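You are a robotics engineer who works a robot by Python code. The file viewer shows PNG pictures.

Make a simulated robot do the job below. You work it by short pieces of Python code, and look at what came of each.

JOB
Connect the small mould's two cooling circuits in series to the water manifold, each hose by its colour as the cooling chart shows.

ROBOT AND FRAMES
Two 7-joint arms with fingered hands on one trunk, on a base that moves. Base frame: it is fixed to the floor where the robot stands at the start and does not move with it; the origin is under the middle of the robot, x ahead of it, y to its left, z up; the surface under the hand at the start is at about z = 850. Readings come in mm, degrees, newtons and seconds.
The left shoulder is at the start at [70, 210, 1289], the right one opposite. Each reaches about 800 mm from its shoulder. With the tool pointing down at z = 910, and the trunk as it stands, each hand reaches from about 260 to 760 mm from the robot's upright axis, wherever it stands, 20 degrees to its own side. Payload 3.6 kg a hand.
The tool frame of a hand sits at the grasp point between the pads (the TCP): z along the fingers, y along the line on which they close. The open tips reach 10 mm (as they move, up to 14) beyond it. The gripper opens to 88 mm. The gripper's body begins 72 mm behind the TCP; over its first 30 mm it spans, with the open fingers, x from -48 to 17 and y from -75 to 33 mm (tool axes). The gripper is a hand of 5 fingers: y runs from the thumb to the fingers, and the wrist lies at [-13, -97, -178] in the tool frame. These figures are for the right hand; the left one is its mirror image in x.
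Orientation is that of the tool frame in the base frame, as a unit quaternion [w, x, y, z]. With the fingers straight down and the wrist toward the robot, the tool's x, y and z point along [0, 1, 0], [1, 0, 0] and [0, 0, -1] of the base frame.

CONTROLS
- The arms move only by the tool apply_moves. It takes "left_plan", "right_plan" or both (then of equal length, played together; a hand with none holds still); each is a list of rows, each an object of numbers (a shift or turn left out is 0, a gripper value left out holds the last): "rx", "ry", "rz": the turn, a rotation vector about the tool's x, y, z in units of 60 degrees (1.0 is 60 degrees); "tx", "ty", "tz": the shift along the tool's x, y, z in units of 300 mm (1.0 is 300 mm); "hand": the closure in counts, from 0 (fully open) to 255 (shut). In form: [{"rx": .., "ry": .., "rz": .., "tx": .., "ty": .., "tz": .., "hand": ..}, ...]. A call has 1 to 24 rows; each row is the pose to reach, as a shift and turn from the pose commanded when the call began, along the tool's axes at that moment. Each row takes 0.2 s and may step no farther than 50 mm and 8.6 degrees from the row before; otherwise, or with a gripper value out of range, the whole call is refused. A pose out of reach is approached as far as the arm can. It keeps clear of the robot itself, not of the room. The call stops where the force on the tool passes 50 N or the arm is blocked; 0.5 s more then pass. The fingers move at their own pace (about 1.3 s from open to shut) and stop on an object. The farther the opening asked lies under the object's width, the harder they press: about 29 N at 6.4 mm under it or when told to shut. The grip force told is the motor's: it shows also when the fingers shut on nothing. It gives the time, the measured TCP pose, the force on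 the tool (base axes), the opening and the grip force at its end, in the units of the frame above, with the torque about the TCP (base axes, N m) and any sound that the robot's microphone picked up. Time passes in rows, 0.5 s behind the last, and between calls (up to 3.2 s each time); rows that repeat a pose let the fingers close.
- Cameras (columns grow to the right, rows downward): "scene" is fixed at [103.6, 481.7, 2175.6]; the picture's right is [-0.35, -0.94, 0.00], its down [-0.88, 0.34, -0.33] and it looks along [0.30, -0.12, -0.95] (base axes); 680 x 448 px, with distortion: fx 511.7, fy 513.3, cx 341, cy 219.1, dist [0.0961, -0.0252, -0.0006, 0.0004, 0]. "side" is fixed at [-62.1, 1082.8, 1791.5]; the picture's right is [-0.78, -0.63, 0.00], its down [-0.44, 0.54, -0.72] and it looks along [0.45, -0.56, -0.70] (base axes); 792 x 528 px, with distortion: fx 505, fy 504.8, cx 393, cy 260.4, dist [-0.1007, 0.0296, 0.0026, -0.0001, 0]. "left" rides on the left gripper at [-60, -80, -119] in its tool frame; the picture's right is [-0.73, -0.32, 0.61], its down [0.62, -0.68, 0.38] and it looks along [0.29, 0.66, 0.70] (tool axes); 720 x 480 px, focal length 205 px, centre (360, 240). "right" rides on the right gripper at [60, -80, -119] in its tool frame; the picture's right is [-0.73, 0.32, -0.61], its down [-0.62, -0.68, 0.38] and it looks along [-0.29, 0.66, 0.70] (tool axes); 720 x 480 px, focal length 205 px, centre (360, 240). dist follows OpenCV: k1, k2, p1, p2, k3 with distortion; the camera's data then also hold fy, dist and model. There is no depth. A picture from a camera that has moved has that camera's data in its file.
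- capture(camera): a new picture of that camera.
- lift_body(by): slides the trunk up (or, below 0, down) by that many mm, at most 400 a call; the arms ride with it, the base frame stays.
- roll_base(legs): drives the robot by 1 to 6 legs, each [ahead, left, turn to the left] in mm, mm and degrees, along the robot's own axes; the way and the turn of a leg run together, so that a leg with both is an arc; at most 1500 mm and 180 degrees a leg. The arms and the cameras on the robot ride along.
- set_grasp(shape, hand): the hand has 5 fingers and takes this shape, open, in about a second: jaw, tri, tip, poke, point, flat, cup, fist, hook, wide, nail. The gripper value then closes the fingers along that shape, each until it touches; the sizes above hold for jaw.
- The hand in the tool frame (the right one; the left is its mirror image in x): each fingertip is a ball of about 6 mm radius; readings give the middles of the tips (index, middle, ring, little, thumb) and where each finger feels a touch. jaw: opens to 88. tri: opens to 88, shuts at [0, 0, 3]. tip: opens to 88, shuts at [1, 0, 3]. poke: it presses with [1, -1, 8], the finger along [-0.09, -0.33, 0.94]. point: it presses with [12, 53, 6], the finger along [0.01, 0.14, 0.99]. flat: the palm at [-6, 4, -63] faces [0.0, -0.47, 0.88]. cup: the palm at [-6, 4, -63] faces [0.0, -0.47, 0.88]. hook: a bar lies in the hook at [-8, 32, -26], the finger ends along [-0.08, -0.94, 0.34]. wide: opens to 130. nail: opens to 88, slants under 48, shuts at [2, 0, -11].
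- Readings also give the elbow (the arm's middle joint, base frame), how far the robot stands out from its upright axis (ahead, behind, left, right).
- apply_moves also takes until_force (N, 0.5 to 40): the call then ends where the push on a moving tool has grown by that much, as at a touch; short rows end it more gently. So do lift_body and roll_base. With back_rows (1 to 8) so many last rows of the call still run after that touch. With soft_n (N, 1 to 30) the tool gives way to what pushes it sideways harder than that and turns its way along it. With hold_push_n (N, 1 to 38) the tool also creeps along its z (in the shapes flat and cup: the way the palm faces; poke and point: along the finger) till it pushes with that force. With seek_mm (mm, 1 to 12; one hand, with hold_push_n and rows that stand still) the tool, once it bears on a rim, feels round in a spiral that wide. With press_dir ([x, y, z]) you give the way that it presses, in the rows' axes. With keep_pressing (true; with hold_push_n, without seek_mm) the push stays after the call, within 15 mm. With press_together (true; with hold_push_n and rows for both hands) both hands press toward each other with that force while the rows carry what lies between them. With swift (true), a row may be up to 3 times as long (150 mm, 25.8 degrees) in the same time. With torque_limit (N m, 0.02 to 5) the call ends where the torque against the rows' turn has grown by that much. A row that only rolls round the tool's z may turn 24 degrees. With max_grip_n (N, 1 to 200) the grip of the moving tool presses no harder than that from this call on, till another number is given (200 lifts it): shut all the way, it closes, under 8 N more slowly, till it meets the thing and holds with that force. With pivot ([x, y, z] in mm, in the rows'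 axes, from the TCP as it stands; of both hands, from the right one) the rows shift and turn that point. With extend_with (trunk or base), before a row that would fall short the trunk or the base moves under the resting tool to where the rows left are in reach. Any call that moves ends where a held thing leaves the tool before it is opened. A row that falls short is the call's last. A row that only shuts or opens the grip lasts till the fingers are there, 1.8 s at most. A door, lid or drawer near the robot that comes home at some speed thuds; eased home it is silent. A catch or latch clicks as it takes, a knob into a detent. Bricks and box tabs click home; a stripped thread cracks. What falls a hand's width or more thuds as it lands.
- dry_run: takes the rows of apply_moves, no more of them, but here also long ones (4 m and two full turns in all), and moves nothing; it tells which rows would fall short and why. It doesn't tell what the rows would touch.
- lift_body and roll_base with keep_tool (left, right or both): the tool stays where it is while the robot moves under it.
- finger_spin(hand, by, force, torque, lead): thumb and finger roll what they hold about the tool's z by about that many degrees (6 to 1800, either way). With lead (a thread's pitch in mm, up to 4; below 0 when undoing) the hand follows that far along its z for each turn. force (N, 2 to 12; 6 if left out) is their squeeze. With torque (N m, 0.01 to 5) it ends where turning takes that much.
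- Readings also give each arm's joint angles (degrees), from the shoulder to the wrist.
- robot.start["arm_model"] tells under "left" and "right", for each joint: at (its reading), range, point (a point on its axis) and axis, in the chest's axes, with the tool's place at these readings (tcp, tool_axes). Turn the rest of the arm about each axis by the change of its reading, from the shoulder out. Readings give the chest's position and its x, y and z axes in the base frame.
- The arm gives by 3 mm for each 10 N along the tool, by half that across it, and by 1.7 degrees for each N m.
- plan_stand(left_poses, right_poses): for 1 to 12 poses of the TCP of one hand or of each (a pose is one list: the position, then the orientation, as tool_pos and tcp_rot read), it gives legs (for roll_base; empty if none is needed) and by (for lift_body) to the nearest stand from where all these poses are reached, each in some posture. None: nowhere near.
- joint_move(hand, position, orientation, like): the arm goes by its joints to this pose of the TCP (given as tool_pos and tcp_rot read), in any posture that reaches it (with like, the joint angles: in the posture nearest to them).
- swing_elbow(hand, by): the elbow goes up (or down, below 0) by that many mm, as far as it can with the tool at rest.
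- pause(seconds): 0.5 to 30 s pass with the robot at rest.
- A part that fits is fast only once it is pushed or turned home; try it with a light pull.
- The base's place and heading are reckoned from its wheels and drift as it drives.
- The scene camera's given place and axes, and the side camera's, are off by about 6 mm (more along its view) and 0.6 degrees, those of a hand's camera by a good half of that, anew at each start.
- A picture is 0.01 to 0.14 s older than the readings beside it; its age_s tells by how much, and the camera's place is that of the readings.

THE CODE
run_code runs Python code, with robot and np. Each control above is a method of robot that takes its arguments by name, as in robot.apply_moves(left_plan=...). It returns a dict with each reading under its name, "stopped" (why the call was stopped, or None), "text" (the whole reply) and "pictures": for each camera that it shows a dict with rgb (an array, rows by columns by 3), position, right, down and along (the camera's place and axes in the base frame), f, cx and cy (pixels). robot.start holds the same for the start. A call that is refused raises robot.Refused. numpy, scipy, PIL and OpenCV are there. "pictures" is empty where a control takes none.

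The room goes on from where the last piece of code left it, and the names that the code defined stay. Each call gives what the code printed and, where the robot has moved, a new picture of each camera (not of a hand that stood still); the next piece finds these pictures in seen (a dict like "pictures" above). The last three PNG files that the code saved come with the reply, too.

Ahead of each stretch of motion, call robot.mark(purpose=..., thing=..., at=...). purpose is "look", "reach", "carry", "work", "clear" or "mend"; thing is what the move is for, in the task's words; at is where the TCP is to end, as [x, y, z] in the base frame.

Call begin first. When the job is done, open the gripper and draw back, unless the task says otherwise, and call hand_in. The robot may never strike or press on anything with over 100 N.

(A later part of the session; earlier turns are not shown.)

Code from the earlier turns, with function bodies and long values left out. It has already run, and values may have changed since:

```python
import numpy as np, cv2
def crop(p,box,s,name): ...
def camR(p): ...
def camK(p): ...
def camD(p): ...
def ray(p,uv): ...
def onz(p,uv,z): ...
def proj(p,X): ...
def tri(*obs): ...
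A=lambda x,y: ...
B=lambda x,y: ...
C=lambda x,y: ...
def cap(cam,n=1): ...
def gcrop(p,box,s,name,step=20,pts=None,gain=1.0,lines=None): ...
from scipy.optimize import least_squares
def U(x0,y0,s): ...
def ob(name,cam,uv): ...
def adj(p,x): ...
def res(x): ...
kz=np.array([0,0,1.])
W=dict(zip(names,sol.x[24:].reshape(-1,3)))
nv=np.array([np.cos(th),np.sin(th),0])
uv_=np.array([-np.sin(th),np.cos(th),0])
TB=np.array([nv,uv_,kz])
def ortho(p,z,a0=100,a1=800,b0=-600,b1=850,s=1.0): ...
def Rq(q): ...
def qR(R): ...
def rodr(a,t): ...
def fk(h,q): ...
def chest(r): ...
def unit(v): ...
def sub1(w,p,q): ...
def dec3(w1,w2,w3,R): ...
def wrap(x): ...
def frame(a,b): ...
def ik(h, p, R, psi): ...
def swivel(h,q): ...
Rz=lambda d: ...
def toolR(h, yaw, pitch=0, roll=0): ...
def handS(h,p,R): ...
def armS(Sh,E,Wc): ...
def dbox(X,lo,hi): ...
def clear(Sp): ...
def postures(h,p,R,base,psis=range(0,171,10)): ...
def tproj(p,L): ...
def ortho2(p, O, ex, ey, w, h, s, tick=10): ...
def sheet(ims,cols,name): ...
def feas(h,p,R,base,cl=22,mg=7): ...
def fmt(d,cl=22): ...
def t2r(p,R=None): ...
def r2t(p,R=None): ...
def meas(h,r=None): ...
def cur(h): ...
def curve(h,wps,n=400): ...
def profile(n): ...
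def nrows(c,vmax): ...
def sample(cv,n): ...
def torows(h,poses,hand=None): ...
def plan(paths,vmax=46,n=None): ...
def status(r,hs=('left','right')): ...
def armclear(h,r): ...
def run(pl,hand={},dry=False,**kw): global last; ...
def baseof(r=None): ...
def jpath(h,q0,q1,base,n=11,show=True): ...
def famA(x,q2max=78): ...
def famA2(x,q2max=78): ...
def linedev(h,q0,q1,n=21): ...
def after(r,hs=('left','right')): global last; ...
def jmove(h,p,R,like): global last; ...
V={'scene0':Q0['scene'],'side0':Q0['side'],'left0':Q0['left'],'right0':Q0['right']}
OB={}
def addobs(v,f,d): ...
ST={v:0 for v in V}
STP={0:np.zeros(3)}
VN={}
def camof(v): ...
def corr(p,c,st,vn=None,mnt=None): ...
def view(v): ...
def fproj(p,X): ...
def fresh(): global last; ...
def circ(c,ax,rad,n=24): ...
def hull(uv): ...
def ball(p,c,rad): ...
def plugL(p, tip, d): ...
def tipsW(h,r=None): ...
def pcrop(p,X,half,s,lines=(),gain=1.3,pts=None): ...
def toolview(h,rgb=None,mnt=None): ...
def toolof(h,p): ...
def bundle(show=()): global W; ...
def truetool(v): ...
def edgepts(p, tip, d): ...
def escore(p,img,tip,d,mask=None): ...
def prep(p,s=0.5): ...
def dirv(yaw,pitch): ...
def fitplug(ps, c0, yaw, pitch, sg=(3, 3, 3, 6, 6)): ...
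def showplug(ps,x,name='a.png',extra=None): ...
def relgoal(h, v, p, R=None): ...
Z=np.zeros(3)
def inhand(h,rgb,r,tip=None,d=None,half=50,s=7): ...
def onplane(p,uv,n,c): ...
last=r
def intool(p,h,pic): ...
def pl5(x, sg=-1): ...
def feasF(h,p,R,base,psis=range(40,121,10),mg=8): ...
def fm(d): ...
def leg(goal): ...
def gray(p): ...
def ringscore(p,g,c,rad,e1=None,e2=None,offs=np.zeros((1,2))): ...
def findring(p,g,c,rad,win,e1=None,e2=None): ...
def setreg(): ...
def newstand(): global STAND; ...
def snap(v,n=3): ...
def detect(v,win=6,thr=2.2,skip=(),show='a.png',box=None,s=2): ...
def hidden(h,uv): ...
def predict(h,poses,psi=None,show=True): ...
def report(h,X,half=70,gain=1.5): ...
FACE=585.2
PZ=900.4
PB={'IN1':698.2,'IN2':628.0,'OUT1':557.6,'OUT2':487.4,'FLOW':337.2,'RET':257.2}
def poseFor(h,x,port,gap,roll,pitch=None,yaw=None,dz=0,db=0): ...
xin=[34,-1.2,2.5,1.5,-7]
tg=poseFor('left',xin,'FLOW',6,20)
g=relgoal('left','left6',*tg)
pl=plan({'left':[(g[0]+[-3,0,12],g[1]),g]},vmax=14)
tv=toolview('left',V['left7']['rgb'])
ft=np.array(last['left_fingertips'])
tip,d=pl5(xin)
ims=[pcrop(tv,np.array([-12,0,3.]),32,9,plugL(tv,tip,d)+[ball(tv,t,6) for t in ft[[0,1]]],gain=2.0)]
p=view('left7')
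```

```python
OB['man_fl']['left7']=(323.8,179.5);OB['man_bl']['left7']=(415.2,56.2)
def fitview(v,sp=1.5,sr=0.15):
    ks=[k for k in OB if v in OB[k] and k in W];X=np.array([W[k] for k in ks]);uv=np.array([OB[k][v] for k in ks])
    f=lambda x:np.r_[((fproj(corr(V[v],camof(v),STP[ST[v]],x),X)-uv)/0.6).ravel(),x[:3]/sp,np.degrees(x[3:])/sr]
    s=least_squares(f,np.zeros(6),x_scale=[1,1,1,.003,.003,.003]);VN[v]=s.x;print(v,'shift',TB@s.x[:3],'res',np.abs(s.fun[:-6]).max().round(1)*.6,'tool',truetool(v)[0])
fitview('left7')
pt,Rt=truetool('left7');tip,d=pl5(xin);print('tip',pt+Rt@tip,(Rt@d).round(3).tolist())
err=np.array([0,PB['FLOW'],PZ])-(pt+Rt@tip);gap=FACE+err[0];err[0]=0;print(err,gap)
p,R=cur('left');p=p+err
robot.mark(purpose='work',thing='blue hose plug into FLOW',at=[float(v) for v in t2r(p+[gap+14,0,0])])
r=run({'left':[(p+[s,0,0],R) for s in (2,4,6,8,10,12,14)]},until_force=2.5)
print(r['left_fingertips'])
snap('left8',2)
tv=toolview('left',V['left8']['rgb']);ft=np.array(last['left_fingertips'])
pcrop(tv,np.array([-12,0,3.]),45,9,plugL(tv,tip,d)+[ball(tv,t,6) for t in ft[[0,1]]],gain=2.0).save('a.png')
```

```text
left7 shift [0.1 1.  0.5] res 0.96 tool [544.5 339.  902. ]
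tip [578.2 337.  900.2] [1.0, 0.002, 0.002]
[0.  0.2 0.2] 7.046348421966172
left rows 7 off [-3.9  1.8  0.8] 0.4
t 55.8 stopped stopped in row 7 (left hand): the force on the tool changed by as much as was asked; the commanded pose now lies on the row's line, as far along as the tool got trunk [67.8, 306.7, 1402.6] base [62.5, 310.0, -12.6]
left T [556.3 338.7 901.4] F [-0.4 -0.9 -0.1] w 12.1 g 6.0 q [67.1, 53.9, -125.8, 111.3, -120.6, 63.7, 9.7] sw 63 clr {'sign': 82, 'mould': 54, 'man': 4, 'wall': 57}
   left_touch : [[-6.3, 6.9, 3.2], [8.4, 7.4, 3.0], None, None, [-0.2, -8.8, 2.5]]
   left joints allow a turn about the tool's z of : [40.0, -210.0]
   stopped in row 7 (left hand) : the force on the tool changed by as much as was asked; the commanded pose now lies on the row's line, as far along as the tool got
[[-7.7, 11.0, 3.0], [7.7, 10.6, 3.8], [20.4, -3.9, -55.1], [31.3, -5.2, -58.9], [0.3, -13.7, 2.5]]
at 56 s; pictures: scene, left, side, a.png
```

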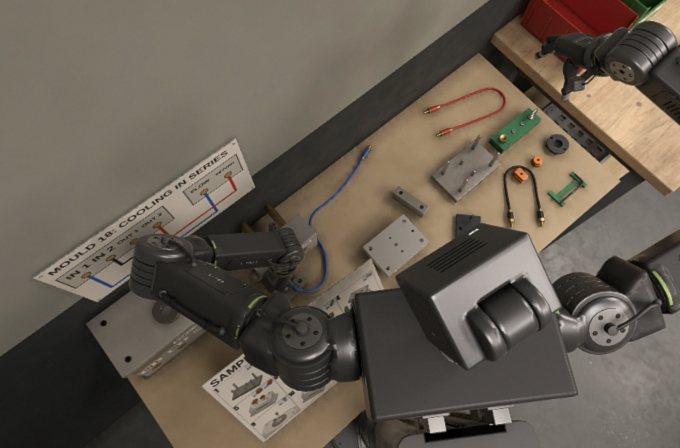

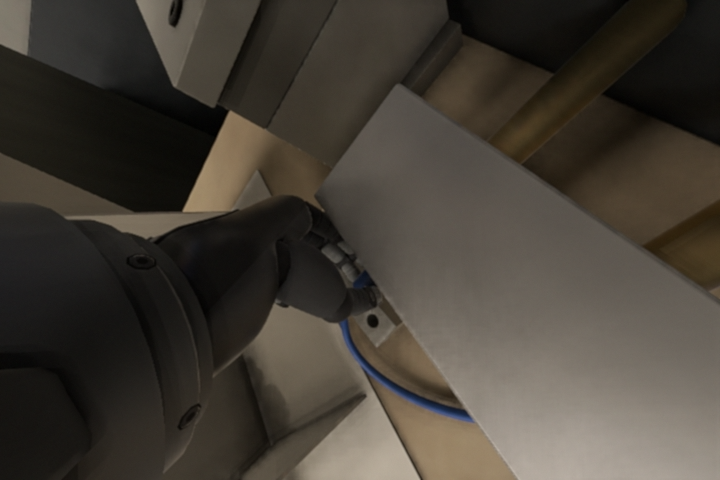

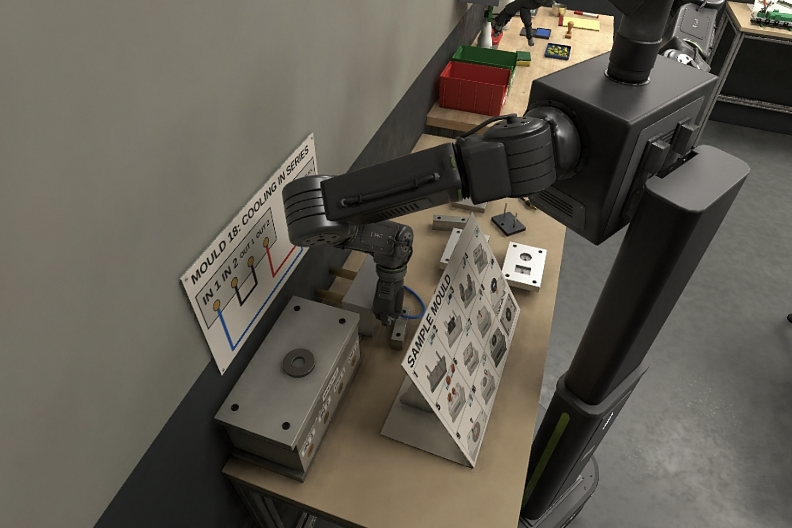

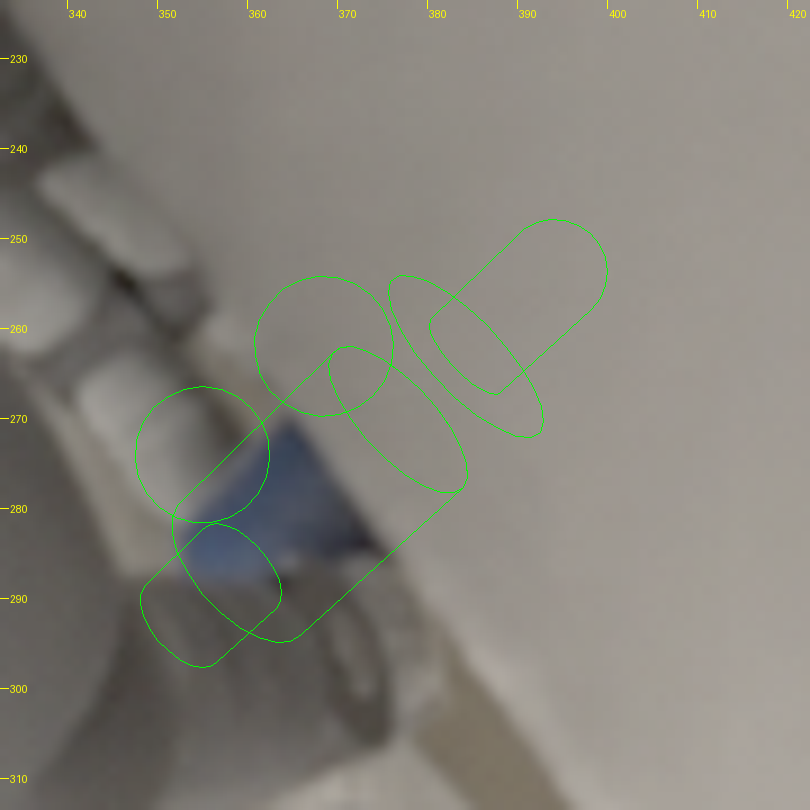

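```python
def pitchR(R,dg): return rodr(np.array([0,1.,0]),-np.radians(dg))@R
p,R=cur('left');gp=np.array([0,-1.2,2.5]);G=p+R@gp
ps=[]
for s,dg in ((0.5,2.5),(1.5,5),(3,7),(4.5,8),(6,8),(8,8)):
    R2=pitchR(R,dg);ps.append((G+[s,-0.5,0]-R2@gp,R2))
r=run({'left':ps},until_force=4.5)
print(r['left_fingertips'])
snap('left8',2)
tv=toolview('left',V['left8']['rgb']);ft=np.array(last['left_fingertips'])
pcrop(tv,np.array([-12,0,3.]),45,9,plugL(tv,tip,d)+[ball(tv,t,6) for t in ft[[0,1]]],gain=2.0).save('a.png')
```

```text
left rows 6 off [-6.3 -0.3  0.4] 0.8
t 57.4 stopped stopped in row 6 (left hand): the force on the tool changed by as much as was asked; the commanded pose now lies on the row's line, as far along as the tool got trunk [67.5, 306.6, 1402.6] base [62.5, 310.0, -12.6]
left T [557.8 337.9 901.8] F [-2.4 -0.1 -0.3] w 11.9 g 6.1 q [65.5, 52.7, -126.3, 113.9, -130.5, 67.6, 19.7] sw 65 clr {'sign': 57, 'mould': 56, 'man': 9, 'wall': 59}
   left_touch : [[-8.6, 7.1, 3.4], [6.9, 6.4, 2.5], None, None, [1.4, -8.8, 2.4]]
   left joints allow a turn about the tool's z of : [40.0, -220.0]
   stopped in row 6 (left hand) : the force on the tool changed by as much as was asked; the commanded pose now lies on the row's line, as far along as the tool got
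[[-7.3, 11.7, 3.5], [8.7, 11.0, 3.2], [20.4, -3.9, -55.1], [31.3, -5.2, -58.9], [0.6, -13.7, 2.3]]
at 57 s; pictures: scene, left, side, a.png
```

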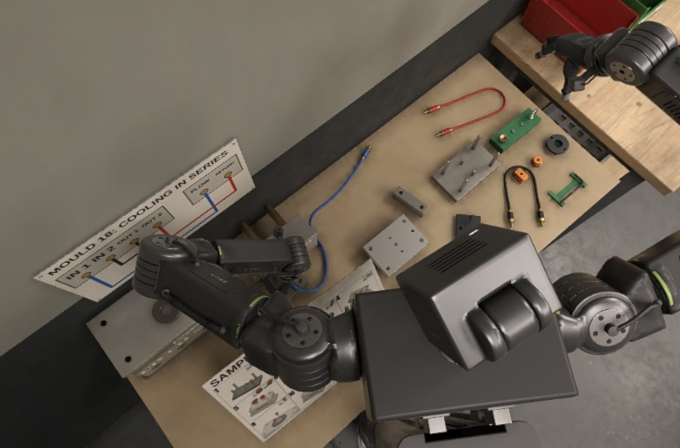

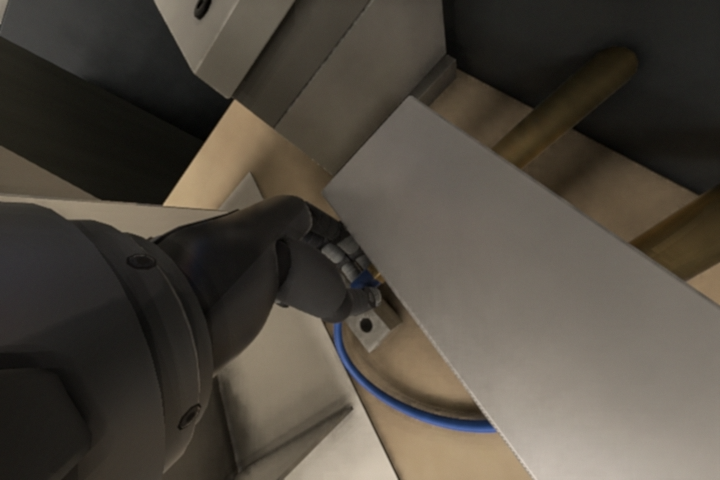

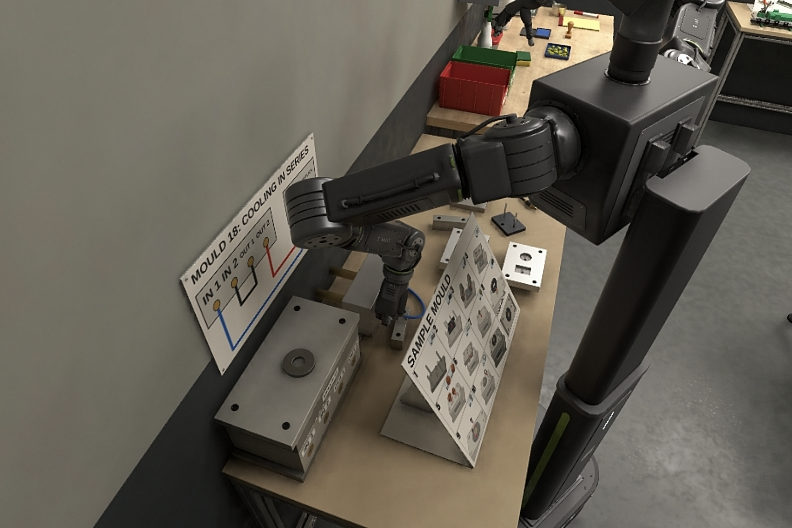

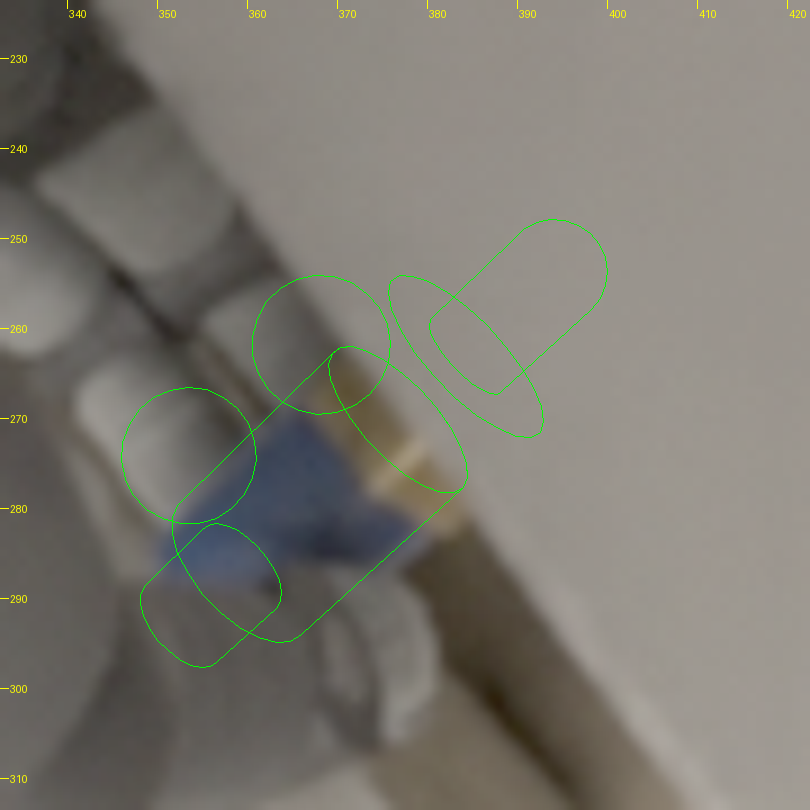

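```python
p,R=cur('left')
r=run({'left':[(p,R)]*2},hand={'left':255},max_grip_n=10)
print(r['left_fingertips'])
ims=[inhand('left',cap('left',2)['rgb'],r,tip,d,half=40,s=7)]
p,R=cur('left')
r=run({'left':[(p+[s,0,0],R) for s in (1,2,3,4,5,6)]},until_force=5)
print(r['left_fingertips'])
ims.append(inhand('left',cap('left',2)['rgb'],r,tip,d,half=40,s=7))
sheet(ims,2,'a.png')
```

```text
left rows 2 off [-0.6 -0.2  0.5] 0.5
t 58.0 stopped None trunk [67.1, 306.6, 1402.6] base [62.5, 310.0, -12.6]
left T [557.2 337.7 902.3] F [-3.1  0.8 -1.2] w 11.9 g 9.9 q [65.4, 52.9, -126.3, 114.3, -131.2, 67.6, 20.2] sw 65 clr {'sign': 56, 'mould': 56, 'man': 9, 'wall': 60}
   left_mean force : [-2.27, -0.54, -0.76]
   left_touch : [[-8.0, 8.1, 3.4], [7.8, 6.5, 1.8], None, None, [0.3, -9.2, 3.0]]
   right_mean force : [0.17, -0.06, 0.34]
   left joints allow a turn about the tool's z of : [40.0, -220.0]
[[-8.3, 11.1, 3.2], [7.2, 10.1, 3.4], [20.4, -3.9, -55.1], [31.3, -5.2, -58.9], [0.0, -12.7, 1.4]]
left rows 6 off [-2.6 -0.4 -1.6] 0.43
t 59.6 stopped None trunk [66.4, 305.8, 1403.4] base [62.5, 310.0, -12.6]
left T [561.1 337.6 900.2] F [-6.6  0.8 -0.6] w 12.0 g 9.6 q [65.7, 53.0, -126.1, 113.4, -130.4, 67.1, 19.0] sw 64 clr {'sign': 60, 'mould': 56, 'man': 5, 'wall': 62}
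   left_touch : [[-8.2, 7.2, 2.9], [7.0, 6.2, 2.0], None, None, [0.4, -9.0, 2.7]]
   left joints allow a turn about the tool's z of : [40.0, -220.0]
[[-8.3, 11.1, 3.2], [8.0, 10.5, 2.9], [20.4, -3.9, -55.1], [31.3, -5.2, -58.9], [0.0, -12.7, 1.4]]
at 60 s; pictures: scene, left, side, a.png
```

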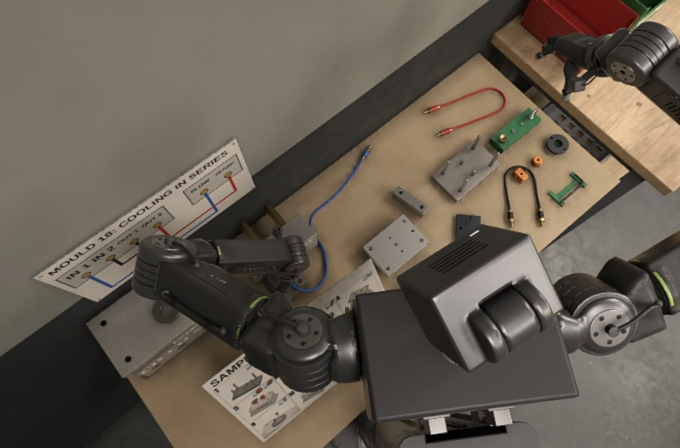

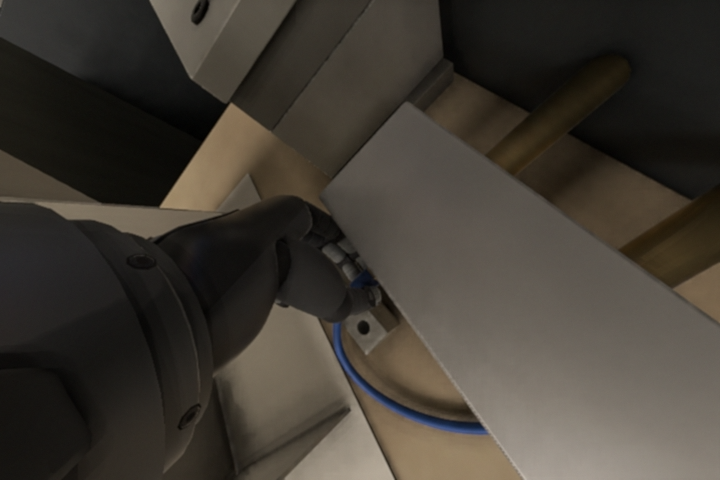

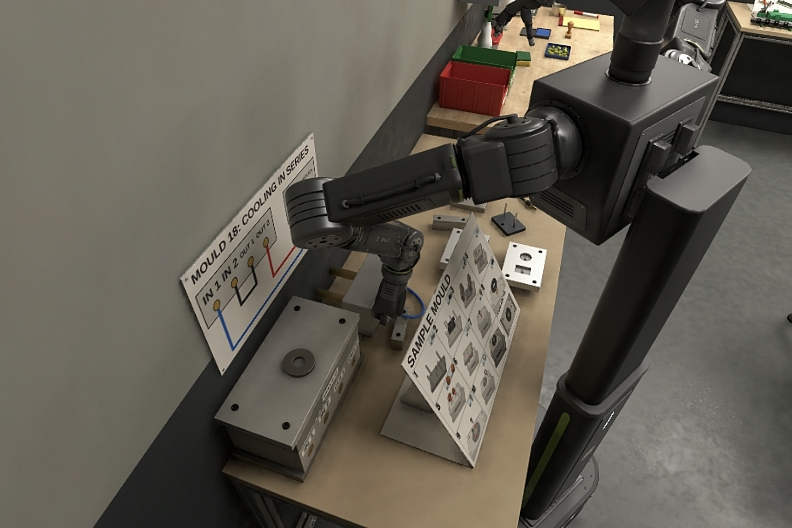

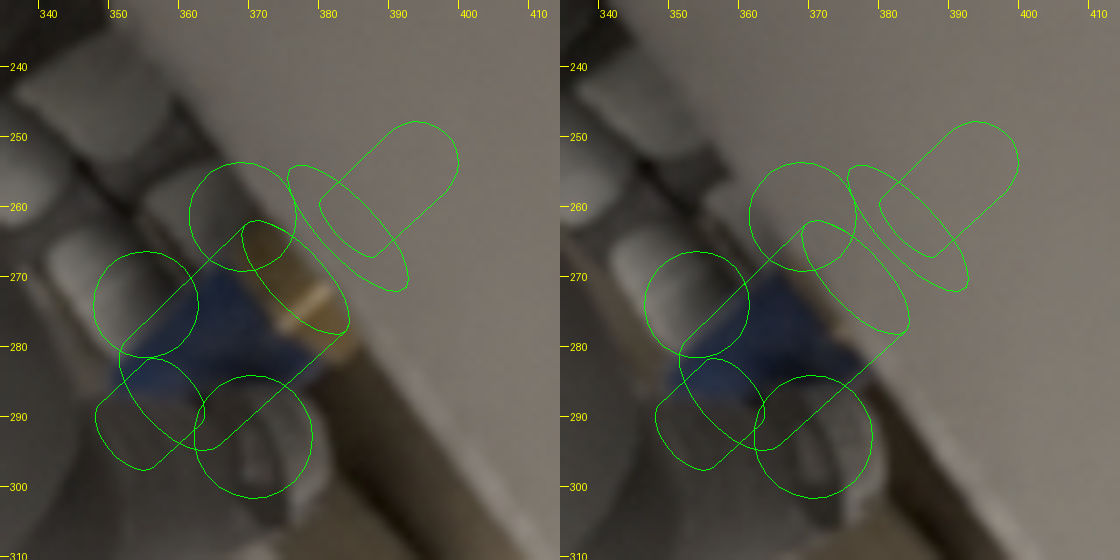

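```python
p,R=cur('left')
R2=pitchR(R,2);G=p+R@gp
r=run({'left':[(G+[s,0,0]-R2@gp,R2) for s in (0,1,2.5,4,5.5,7,8.5,10)]},hand={'left':255},max_grip_n=15,until_force=13)
print(r['text'])
ims=[inhand('left',cap('left',2)['rgb'],r,tip,d,half=40,s=7)]
ims.append(pcrop(corr(cap('side',3),'side',Z),TB.T@np.array([570,337,900]),20,14,gain=2))
sheet(ims,2,'a.png')
```

```text
left rows 8 off [-5.7  0.4 -0.8] 0.07
t 61.8 stopped None trunk [64.1, 305.0, 1402.6] base [62.4, 310.0, -12.6]
left T [568.  338.4 901. ] F [-16.2   1.9  -0.3] w 10.2 g 15.0 q [65.6, 52.9, -126.0, 112.9, -131.6, 67.8, 19.5] sw 64 clr {'sign': 61, 'mould': 54, 'man': 0, 'wall': 63}
   left_touch : [[-8.4, 6.8, 3.0], [8.4, 5.6, 2.7], None, None, [1.8, -8.8, 2.9]]
   left joints allow a turn about the tool's z of : [40.0, -220.0]
time: 61.8
left_tool_pos: [420.6, 508.8, 901.0]
left_tcp_rot: [0.055, -0.133, 0.976, -0.162]
left_contact_force: [-15.9, -3.6, -0.3]
left_wrist_torque: [0.0, 0.04, 0.04]
left_width: 10.2
left_grip_force: 15.0
left_shape: tri
left_fingertips: [[-6.2, 10.0, 3.2], [8.8, 10.1, 3.1], [20.4, -3.9, -55.1], [31.3, -5.2, -58.9], [2.0, -12.9, 1.5]]
left_touch: [[-8.4, 6.8, 3.0], [8.4, 5.6, 2.7], -, -, [1.8, -8.8, 2.9]]
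left_joint angles: [65.6, 52.9, -126.0, 112.9, -131.6, 67.8, 19.5]
left_elbow: [402.4, 682.3, 1299.9]
right_tool_pos: [502.2, -102.0, 1332.7]
right_tcp_rot: [-0.001, 0.707, 0.707, -0.001]
right_contact_force: [-0.6, -0.8, -0.3]
right_wrist_torque: [-0.02, 0.04, -0.03]
right_width: 87.6
right_grip_force: 0.0
right_shape: jaw
right_fingertips: [[4.9, 48.5, 2.6], [-9.2, 49.1, 2.8], [-23.4, 49.5, -0.3], [-36.3, 47.8, -15.4], [-0.2, -50.7, 0.8]]
right_joint angles: [123.2, 71.1, -109.1, 110.1, 87.4, -65.0, 28.3]
right_elbow: [136.7, -213.0, 1461.7]
left joints allow a turn about the tool's z of: [40.0, -220.0]
trunk travel left (down, up): [-938.0, 2.0]
robot x, y, heading: [62.4, 310.0, -12.6]
stands out: [580.0, 267.0, 515.0, 563.0]
chest position: [64.1, 305.0, 1402.6]
chest axes: [[0.9763, -0.2166, 0.0005], [0.2166, 0.9763, 0.0015], [-0.0009, -0.0014, 1.0]]
at 62 s; pictures: scene, left, side, a.png
```

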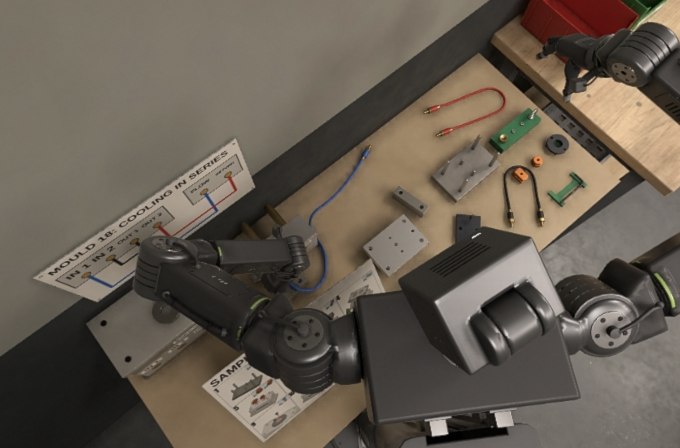

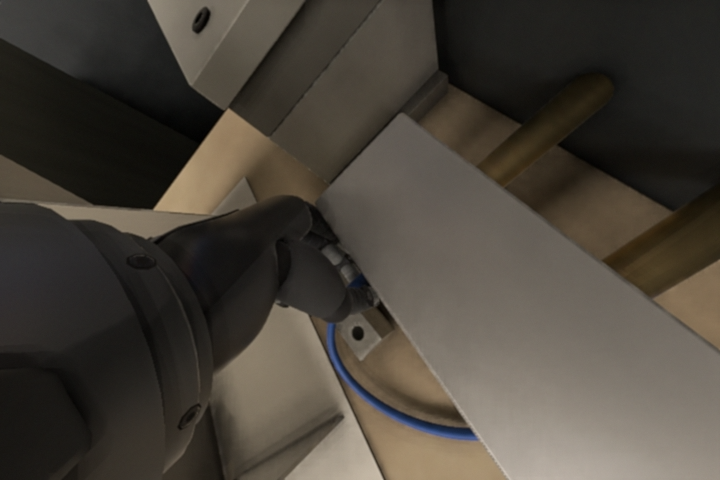

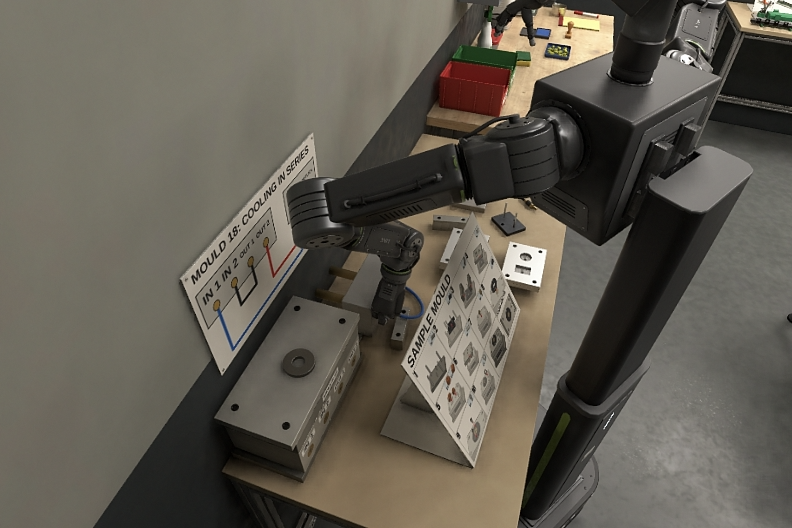

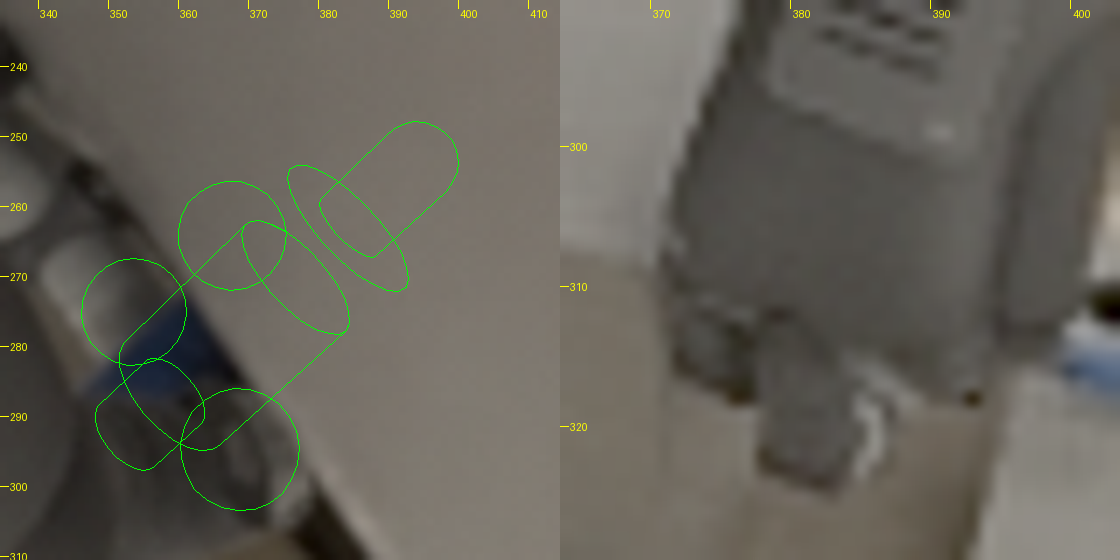

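```python
snap('left8',2);detect('left8',show=None)
p=view('left8')
sheet([pcrop(p,W[k],14,14,pts=[fproj(p,W[k][None])[0]],gain=1.8) for k in('man_fl','man_bl','bar2','hole_fr')],4,'a.png')
fitview('left8')
```

```text
bar2 [-1.1 -0.7] 6.8; hole_fr [-0.9 -0.3] 4.7; 
left8 shift [ 0.3 -0.8 -0.1] res 0.12 tool [567.9 339.5 902.3]
at 62 s; pictures: a.png
```

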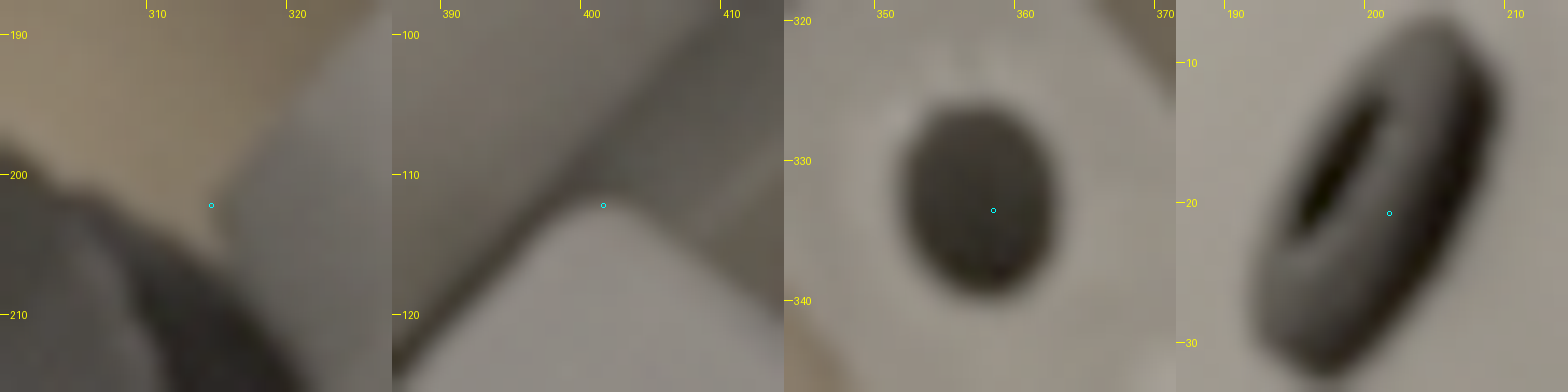

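```python
p,R=cur('left')
R2=pitchR(R,3);G=p+R@gp
r=run({'left':[(G+[s,0,0]-R2@gp,R2) for s in (0,0,1.5,3,4.5,6,7.5)]},hand={'left':255},max_grip_n=22,until_force=10)
print(r['text'][:600])
snap('left8',2);detect('left8',show=None);fitview('left8')
inhand('left',V['left8']['rgb'],r,tip,d,half=45,s=8).save('a.png')
```

```text
left rows 7 off [-8.1  1.3  0.1] 0.47
t 63.9 stopped None trunk [61.4, 304.1, 1401.5] base [62.4, 310.0, -12.6]
left T [573.  339.3 901.9] F [-20.3   4.1  -1.6] w 7.6 g 22.4 q [64.8, 52.5, -125.9, 113.2, -135.2, 69.3, 23.0] sw 65 clr {'sign': 55, 'mould': 53, 'man': -2, 'wall': 64}
   left_touch : [[-5.5, 8.8, 2.6], [3.8, 7.3, 1.9], None, None, [3.4, -9.0, 1.9]]
   left joints allow a turn about the tool's z of : [40.0, -220.0]
   heard : snap
time: 63.9
left_tool_pos: [425.0, 511.3, 901.9]
left_tcp_rot: [0.082, -0.132, 0.975, -0.156]
left_contact_force: [-20.5, -2.9, -1.6]
left_wrist_torque: [-0.05, -0.04, 0.34]
left_width: 7.6
left_grip_force: 22.4
left_shape: tri
left_fingertips: [[-5.9, 10.4, 3.3], [3.6, 9.0, 2.7], [20.4, -3.9, -55.1], [31.3, -5.2, -58.9], [2.0, -12.9, 1.5]]
left_touch: [[-5.5, 8.8, 2.6], [3.8, 7.3, 1.9], -, -, [3.4, -9.0, 1.9]]
left_joint angles: [64.8, 52.5, -125.9, 113.2, -135.2, 69.3, 23.0]
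left_elbow: [404.1, 678.7, 1297.9]
right_tool_pos: [500.0, -101.8, 1332.6]
right_tcp_rot: [-0.001, 0.707, 0.707, 0.0]
r
bar2 [-0.1  2.4] 6.7; hole_fr [-0.4  1.1] 4.9; 
left8 shift [ 0.6  1.2 -0.3] res 0.24 tool [572.7 339.8 902.4]
at 64 s; pictures: scene, left, side, a.png
```

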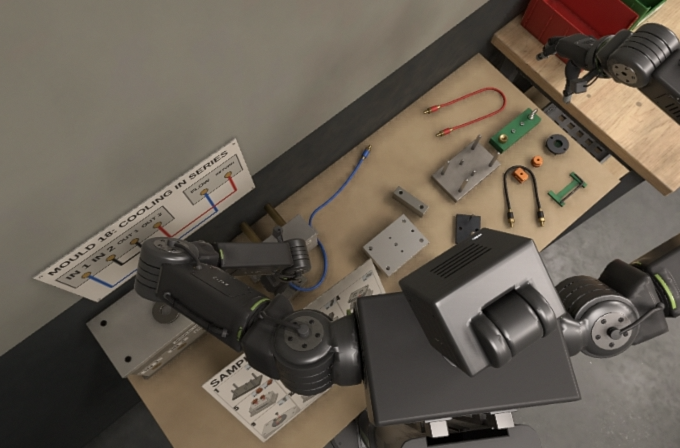

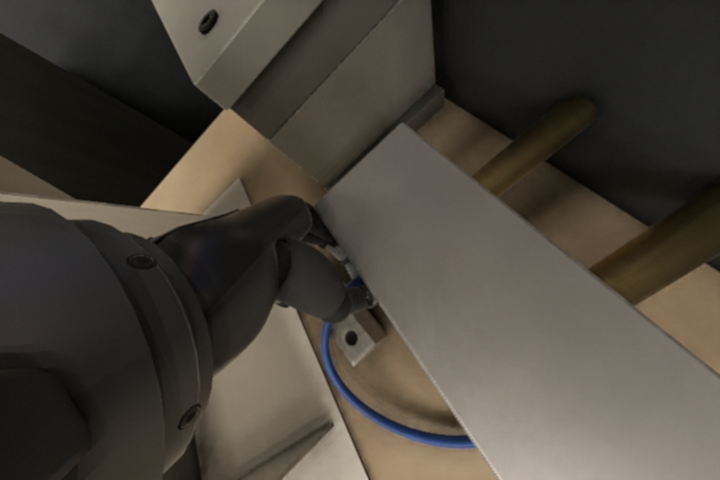

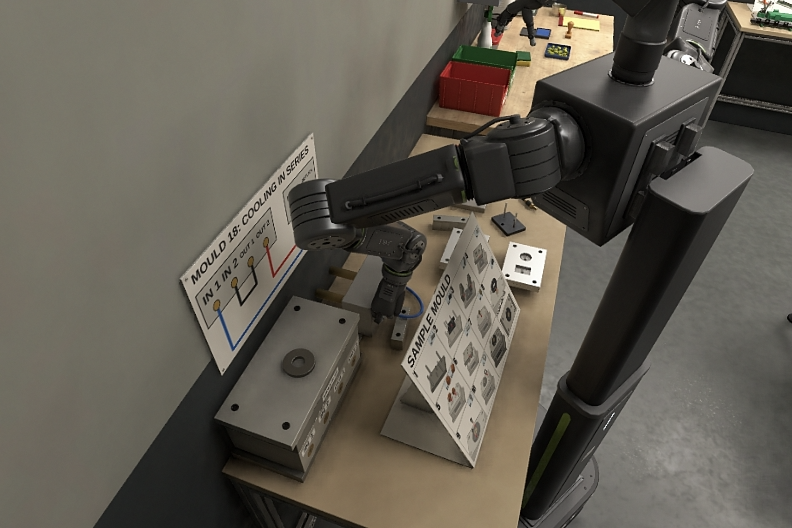

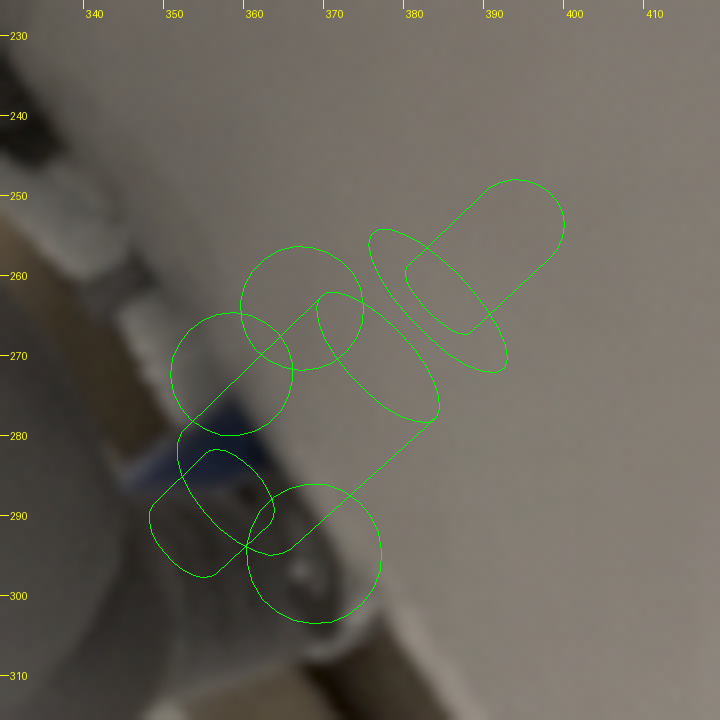

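```python
p,R=cur('left')
robot.mark(purpose='work',thing='blue hose plug in FLOW, light pull',at=[float(v) for v in t2r((563,338,901))])
r=run({'left':[(p-[s,0,0],R) for s in (4,8,11,13,15,17,19)]},hand={'left':255},max_grip_n=10,until_force=24)
print(r['left_fingertips'],r['left_wrist_torque'])
snap('left8',2);detect('left8',show=None);fitview('left8')
inhand('left',V['left8']['rgb'],r,tip,d,half=45,s=8).save('a.png')
```

```text
left rows 7 off [ 5.2 -0.4  0.6] 0.69
t 65.8 stopped None trunk [69.9, 306.0, 1402.0] base [62.6, 310.0, -12.6]
left T [567.3 337.5 902.4] F [ 8.3 -0.5 -0.9] w 11.3 g 10.4 q [64.0, 52.5, -126.0, 115.3, -137.5, 70.9, 25.4] sw 66 clr {'sign': 48, 'mould': 55, 'man': 4, 'wall': 59}
   left_touch : [[-8.2, 7.8, 2.8], [6.7, 6.2, 2.7], None, None, [-0.9, -9.5, 2.9]]
   left joints allow a turn about the tool's z of : [30.0, -220.0]
[[-8.1, 10.5, 2.9], [6.8, 10.0, 2.9], [20.4, -3.9, -55.1], [31.0, -3.6, -59.4], [-0.6, -12.0, 1.3]] [0.0, 0.02, 0.07]
bar2 [-0.6  1. ] 6.7; hole_fr [0.3 2. ] 4.9; 
left8 shift [0.7 0.3 0.3] res 0.18 tool [567.5 338.8 902.7]
at 66 s; pictures: scene, right, left, side, a.png
```

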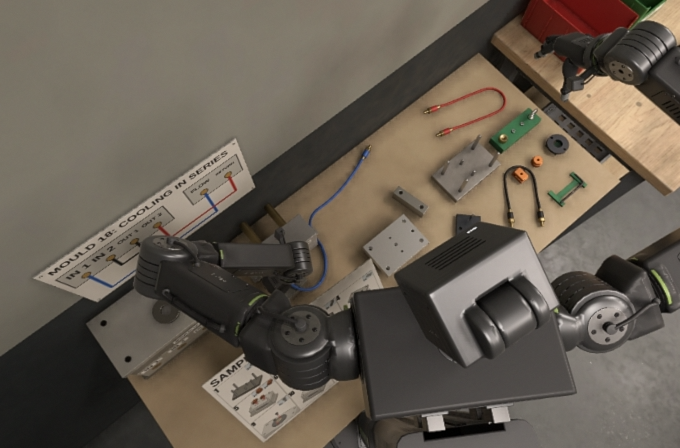

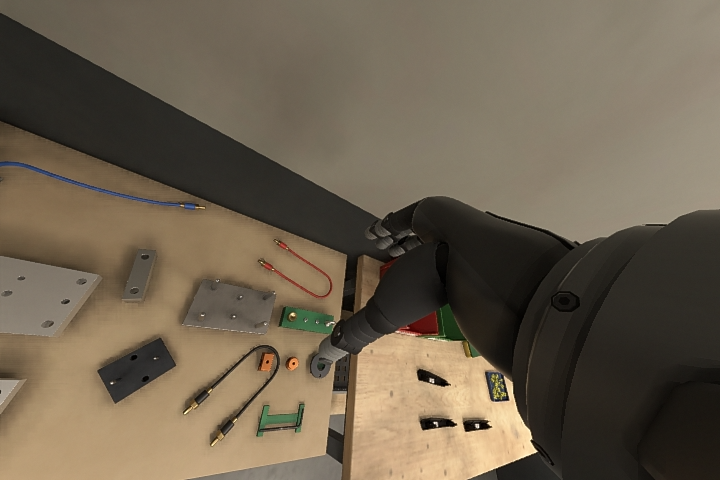

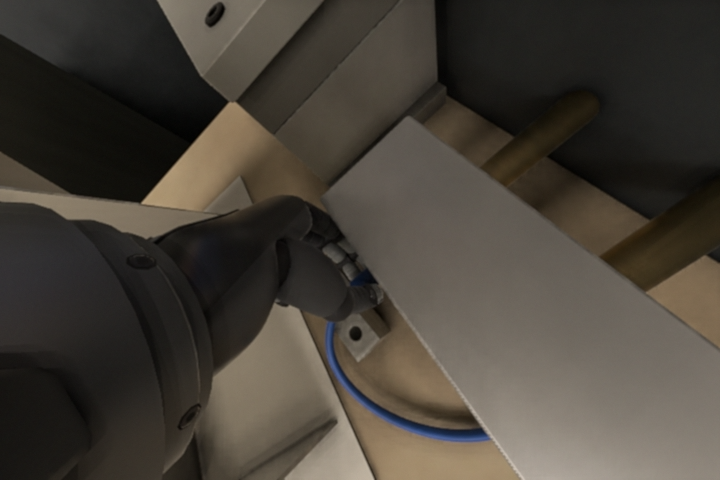

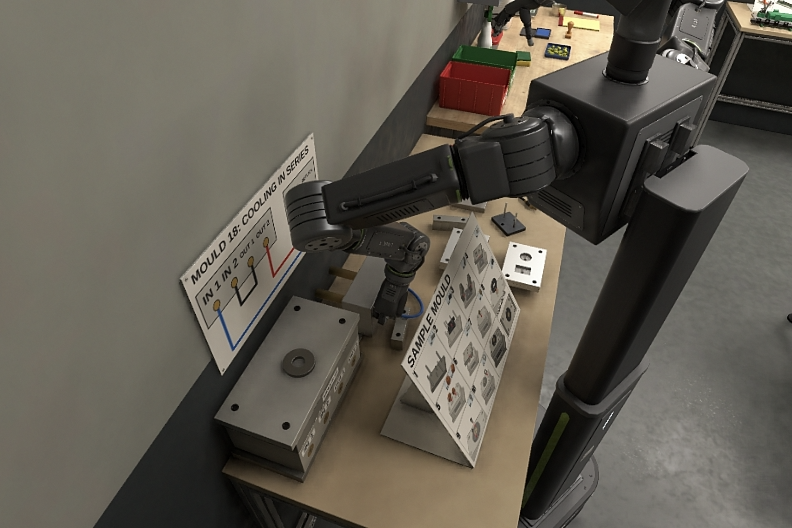

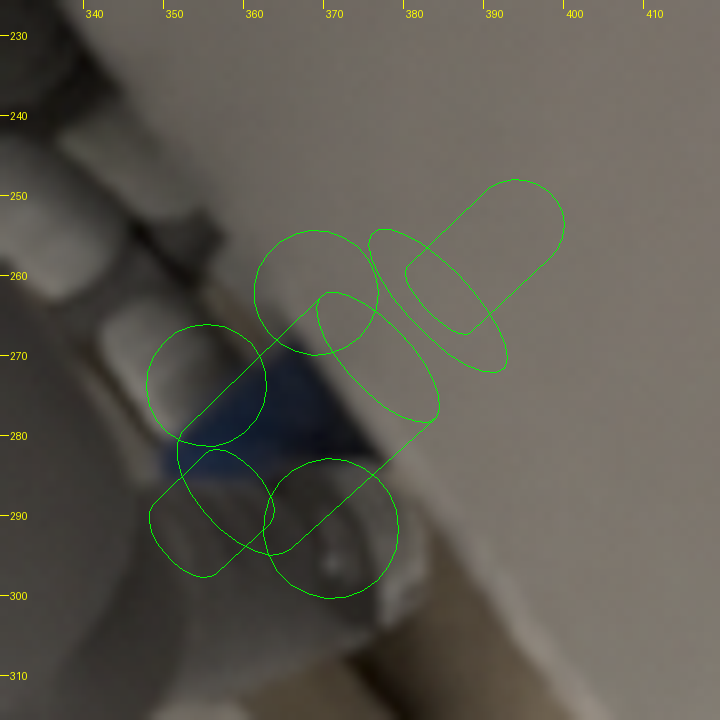

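```python
snap('right5');detect('right5',show=None);fitview('right5')
psc=corr(cap('scene',3),'scene',Z);psd=corr(cap('side',3),'side',Z)
sheet([ortho2(p,TB.T@np.array([690,-40,860]),-uv_,nv,90,60,5) for p in(view('right5'),psc,view('right1'),view('scene0'))],2,'a.png')
```

```text
ha [-0.5  0.5] 5.7; hb [-0.7  0.6] 7.6; hc [-0.4  0.4] 6.0; hd [-0.5  0.7] 6.4; b21 [-0.5  0.6] 6.1; b22 [-0.3  0.7] 5.3; k1 [-0.4  0.6] 5.6; k2 [-0.5  0.7] 5.8; 
right5 shift [ 0.4 -0.1  0.3] res 0.24 tool [ 441.2 -262.8 1331.2]
at 66 s; pictures: a.png
```

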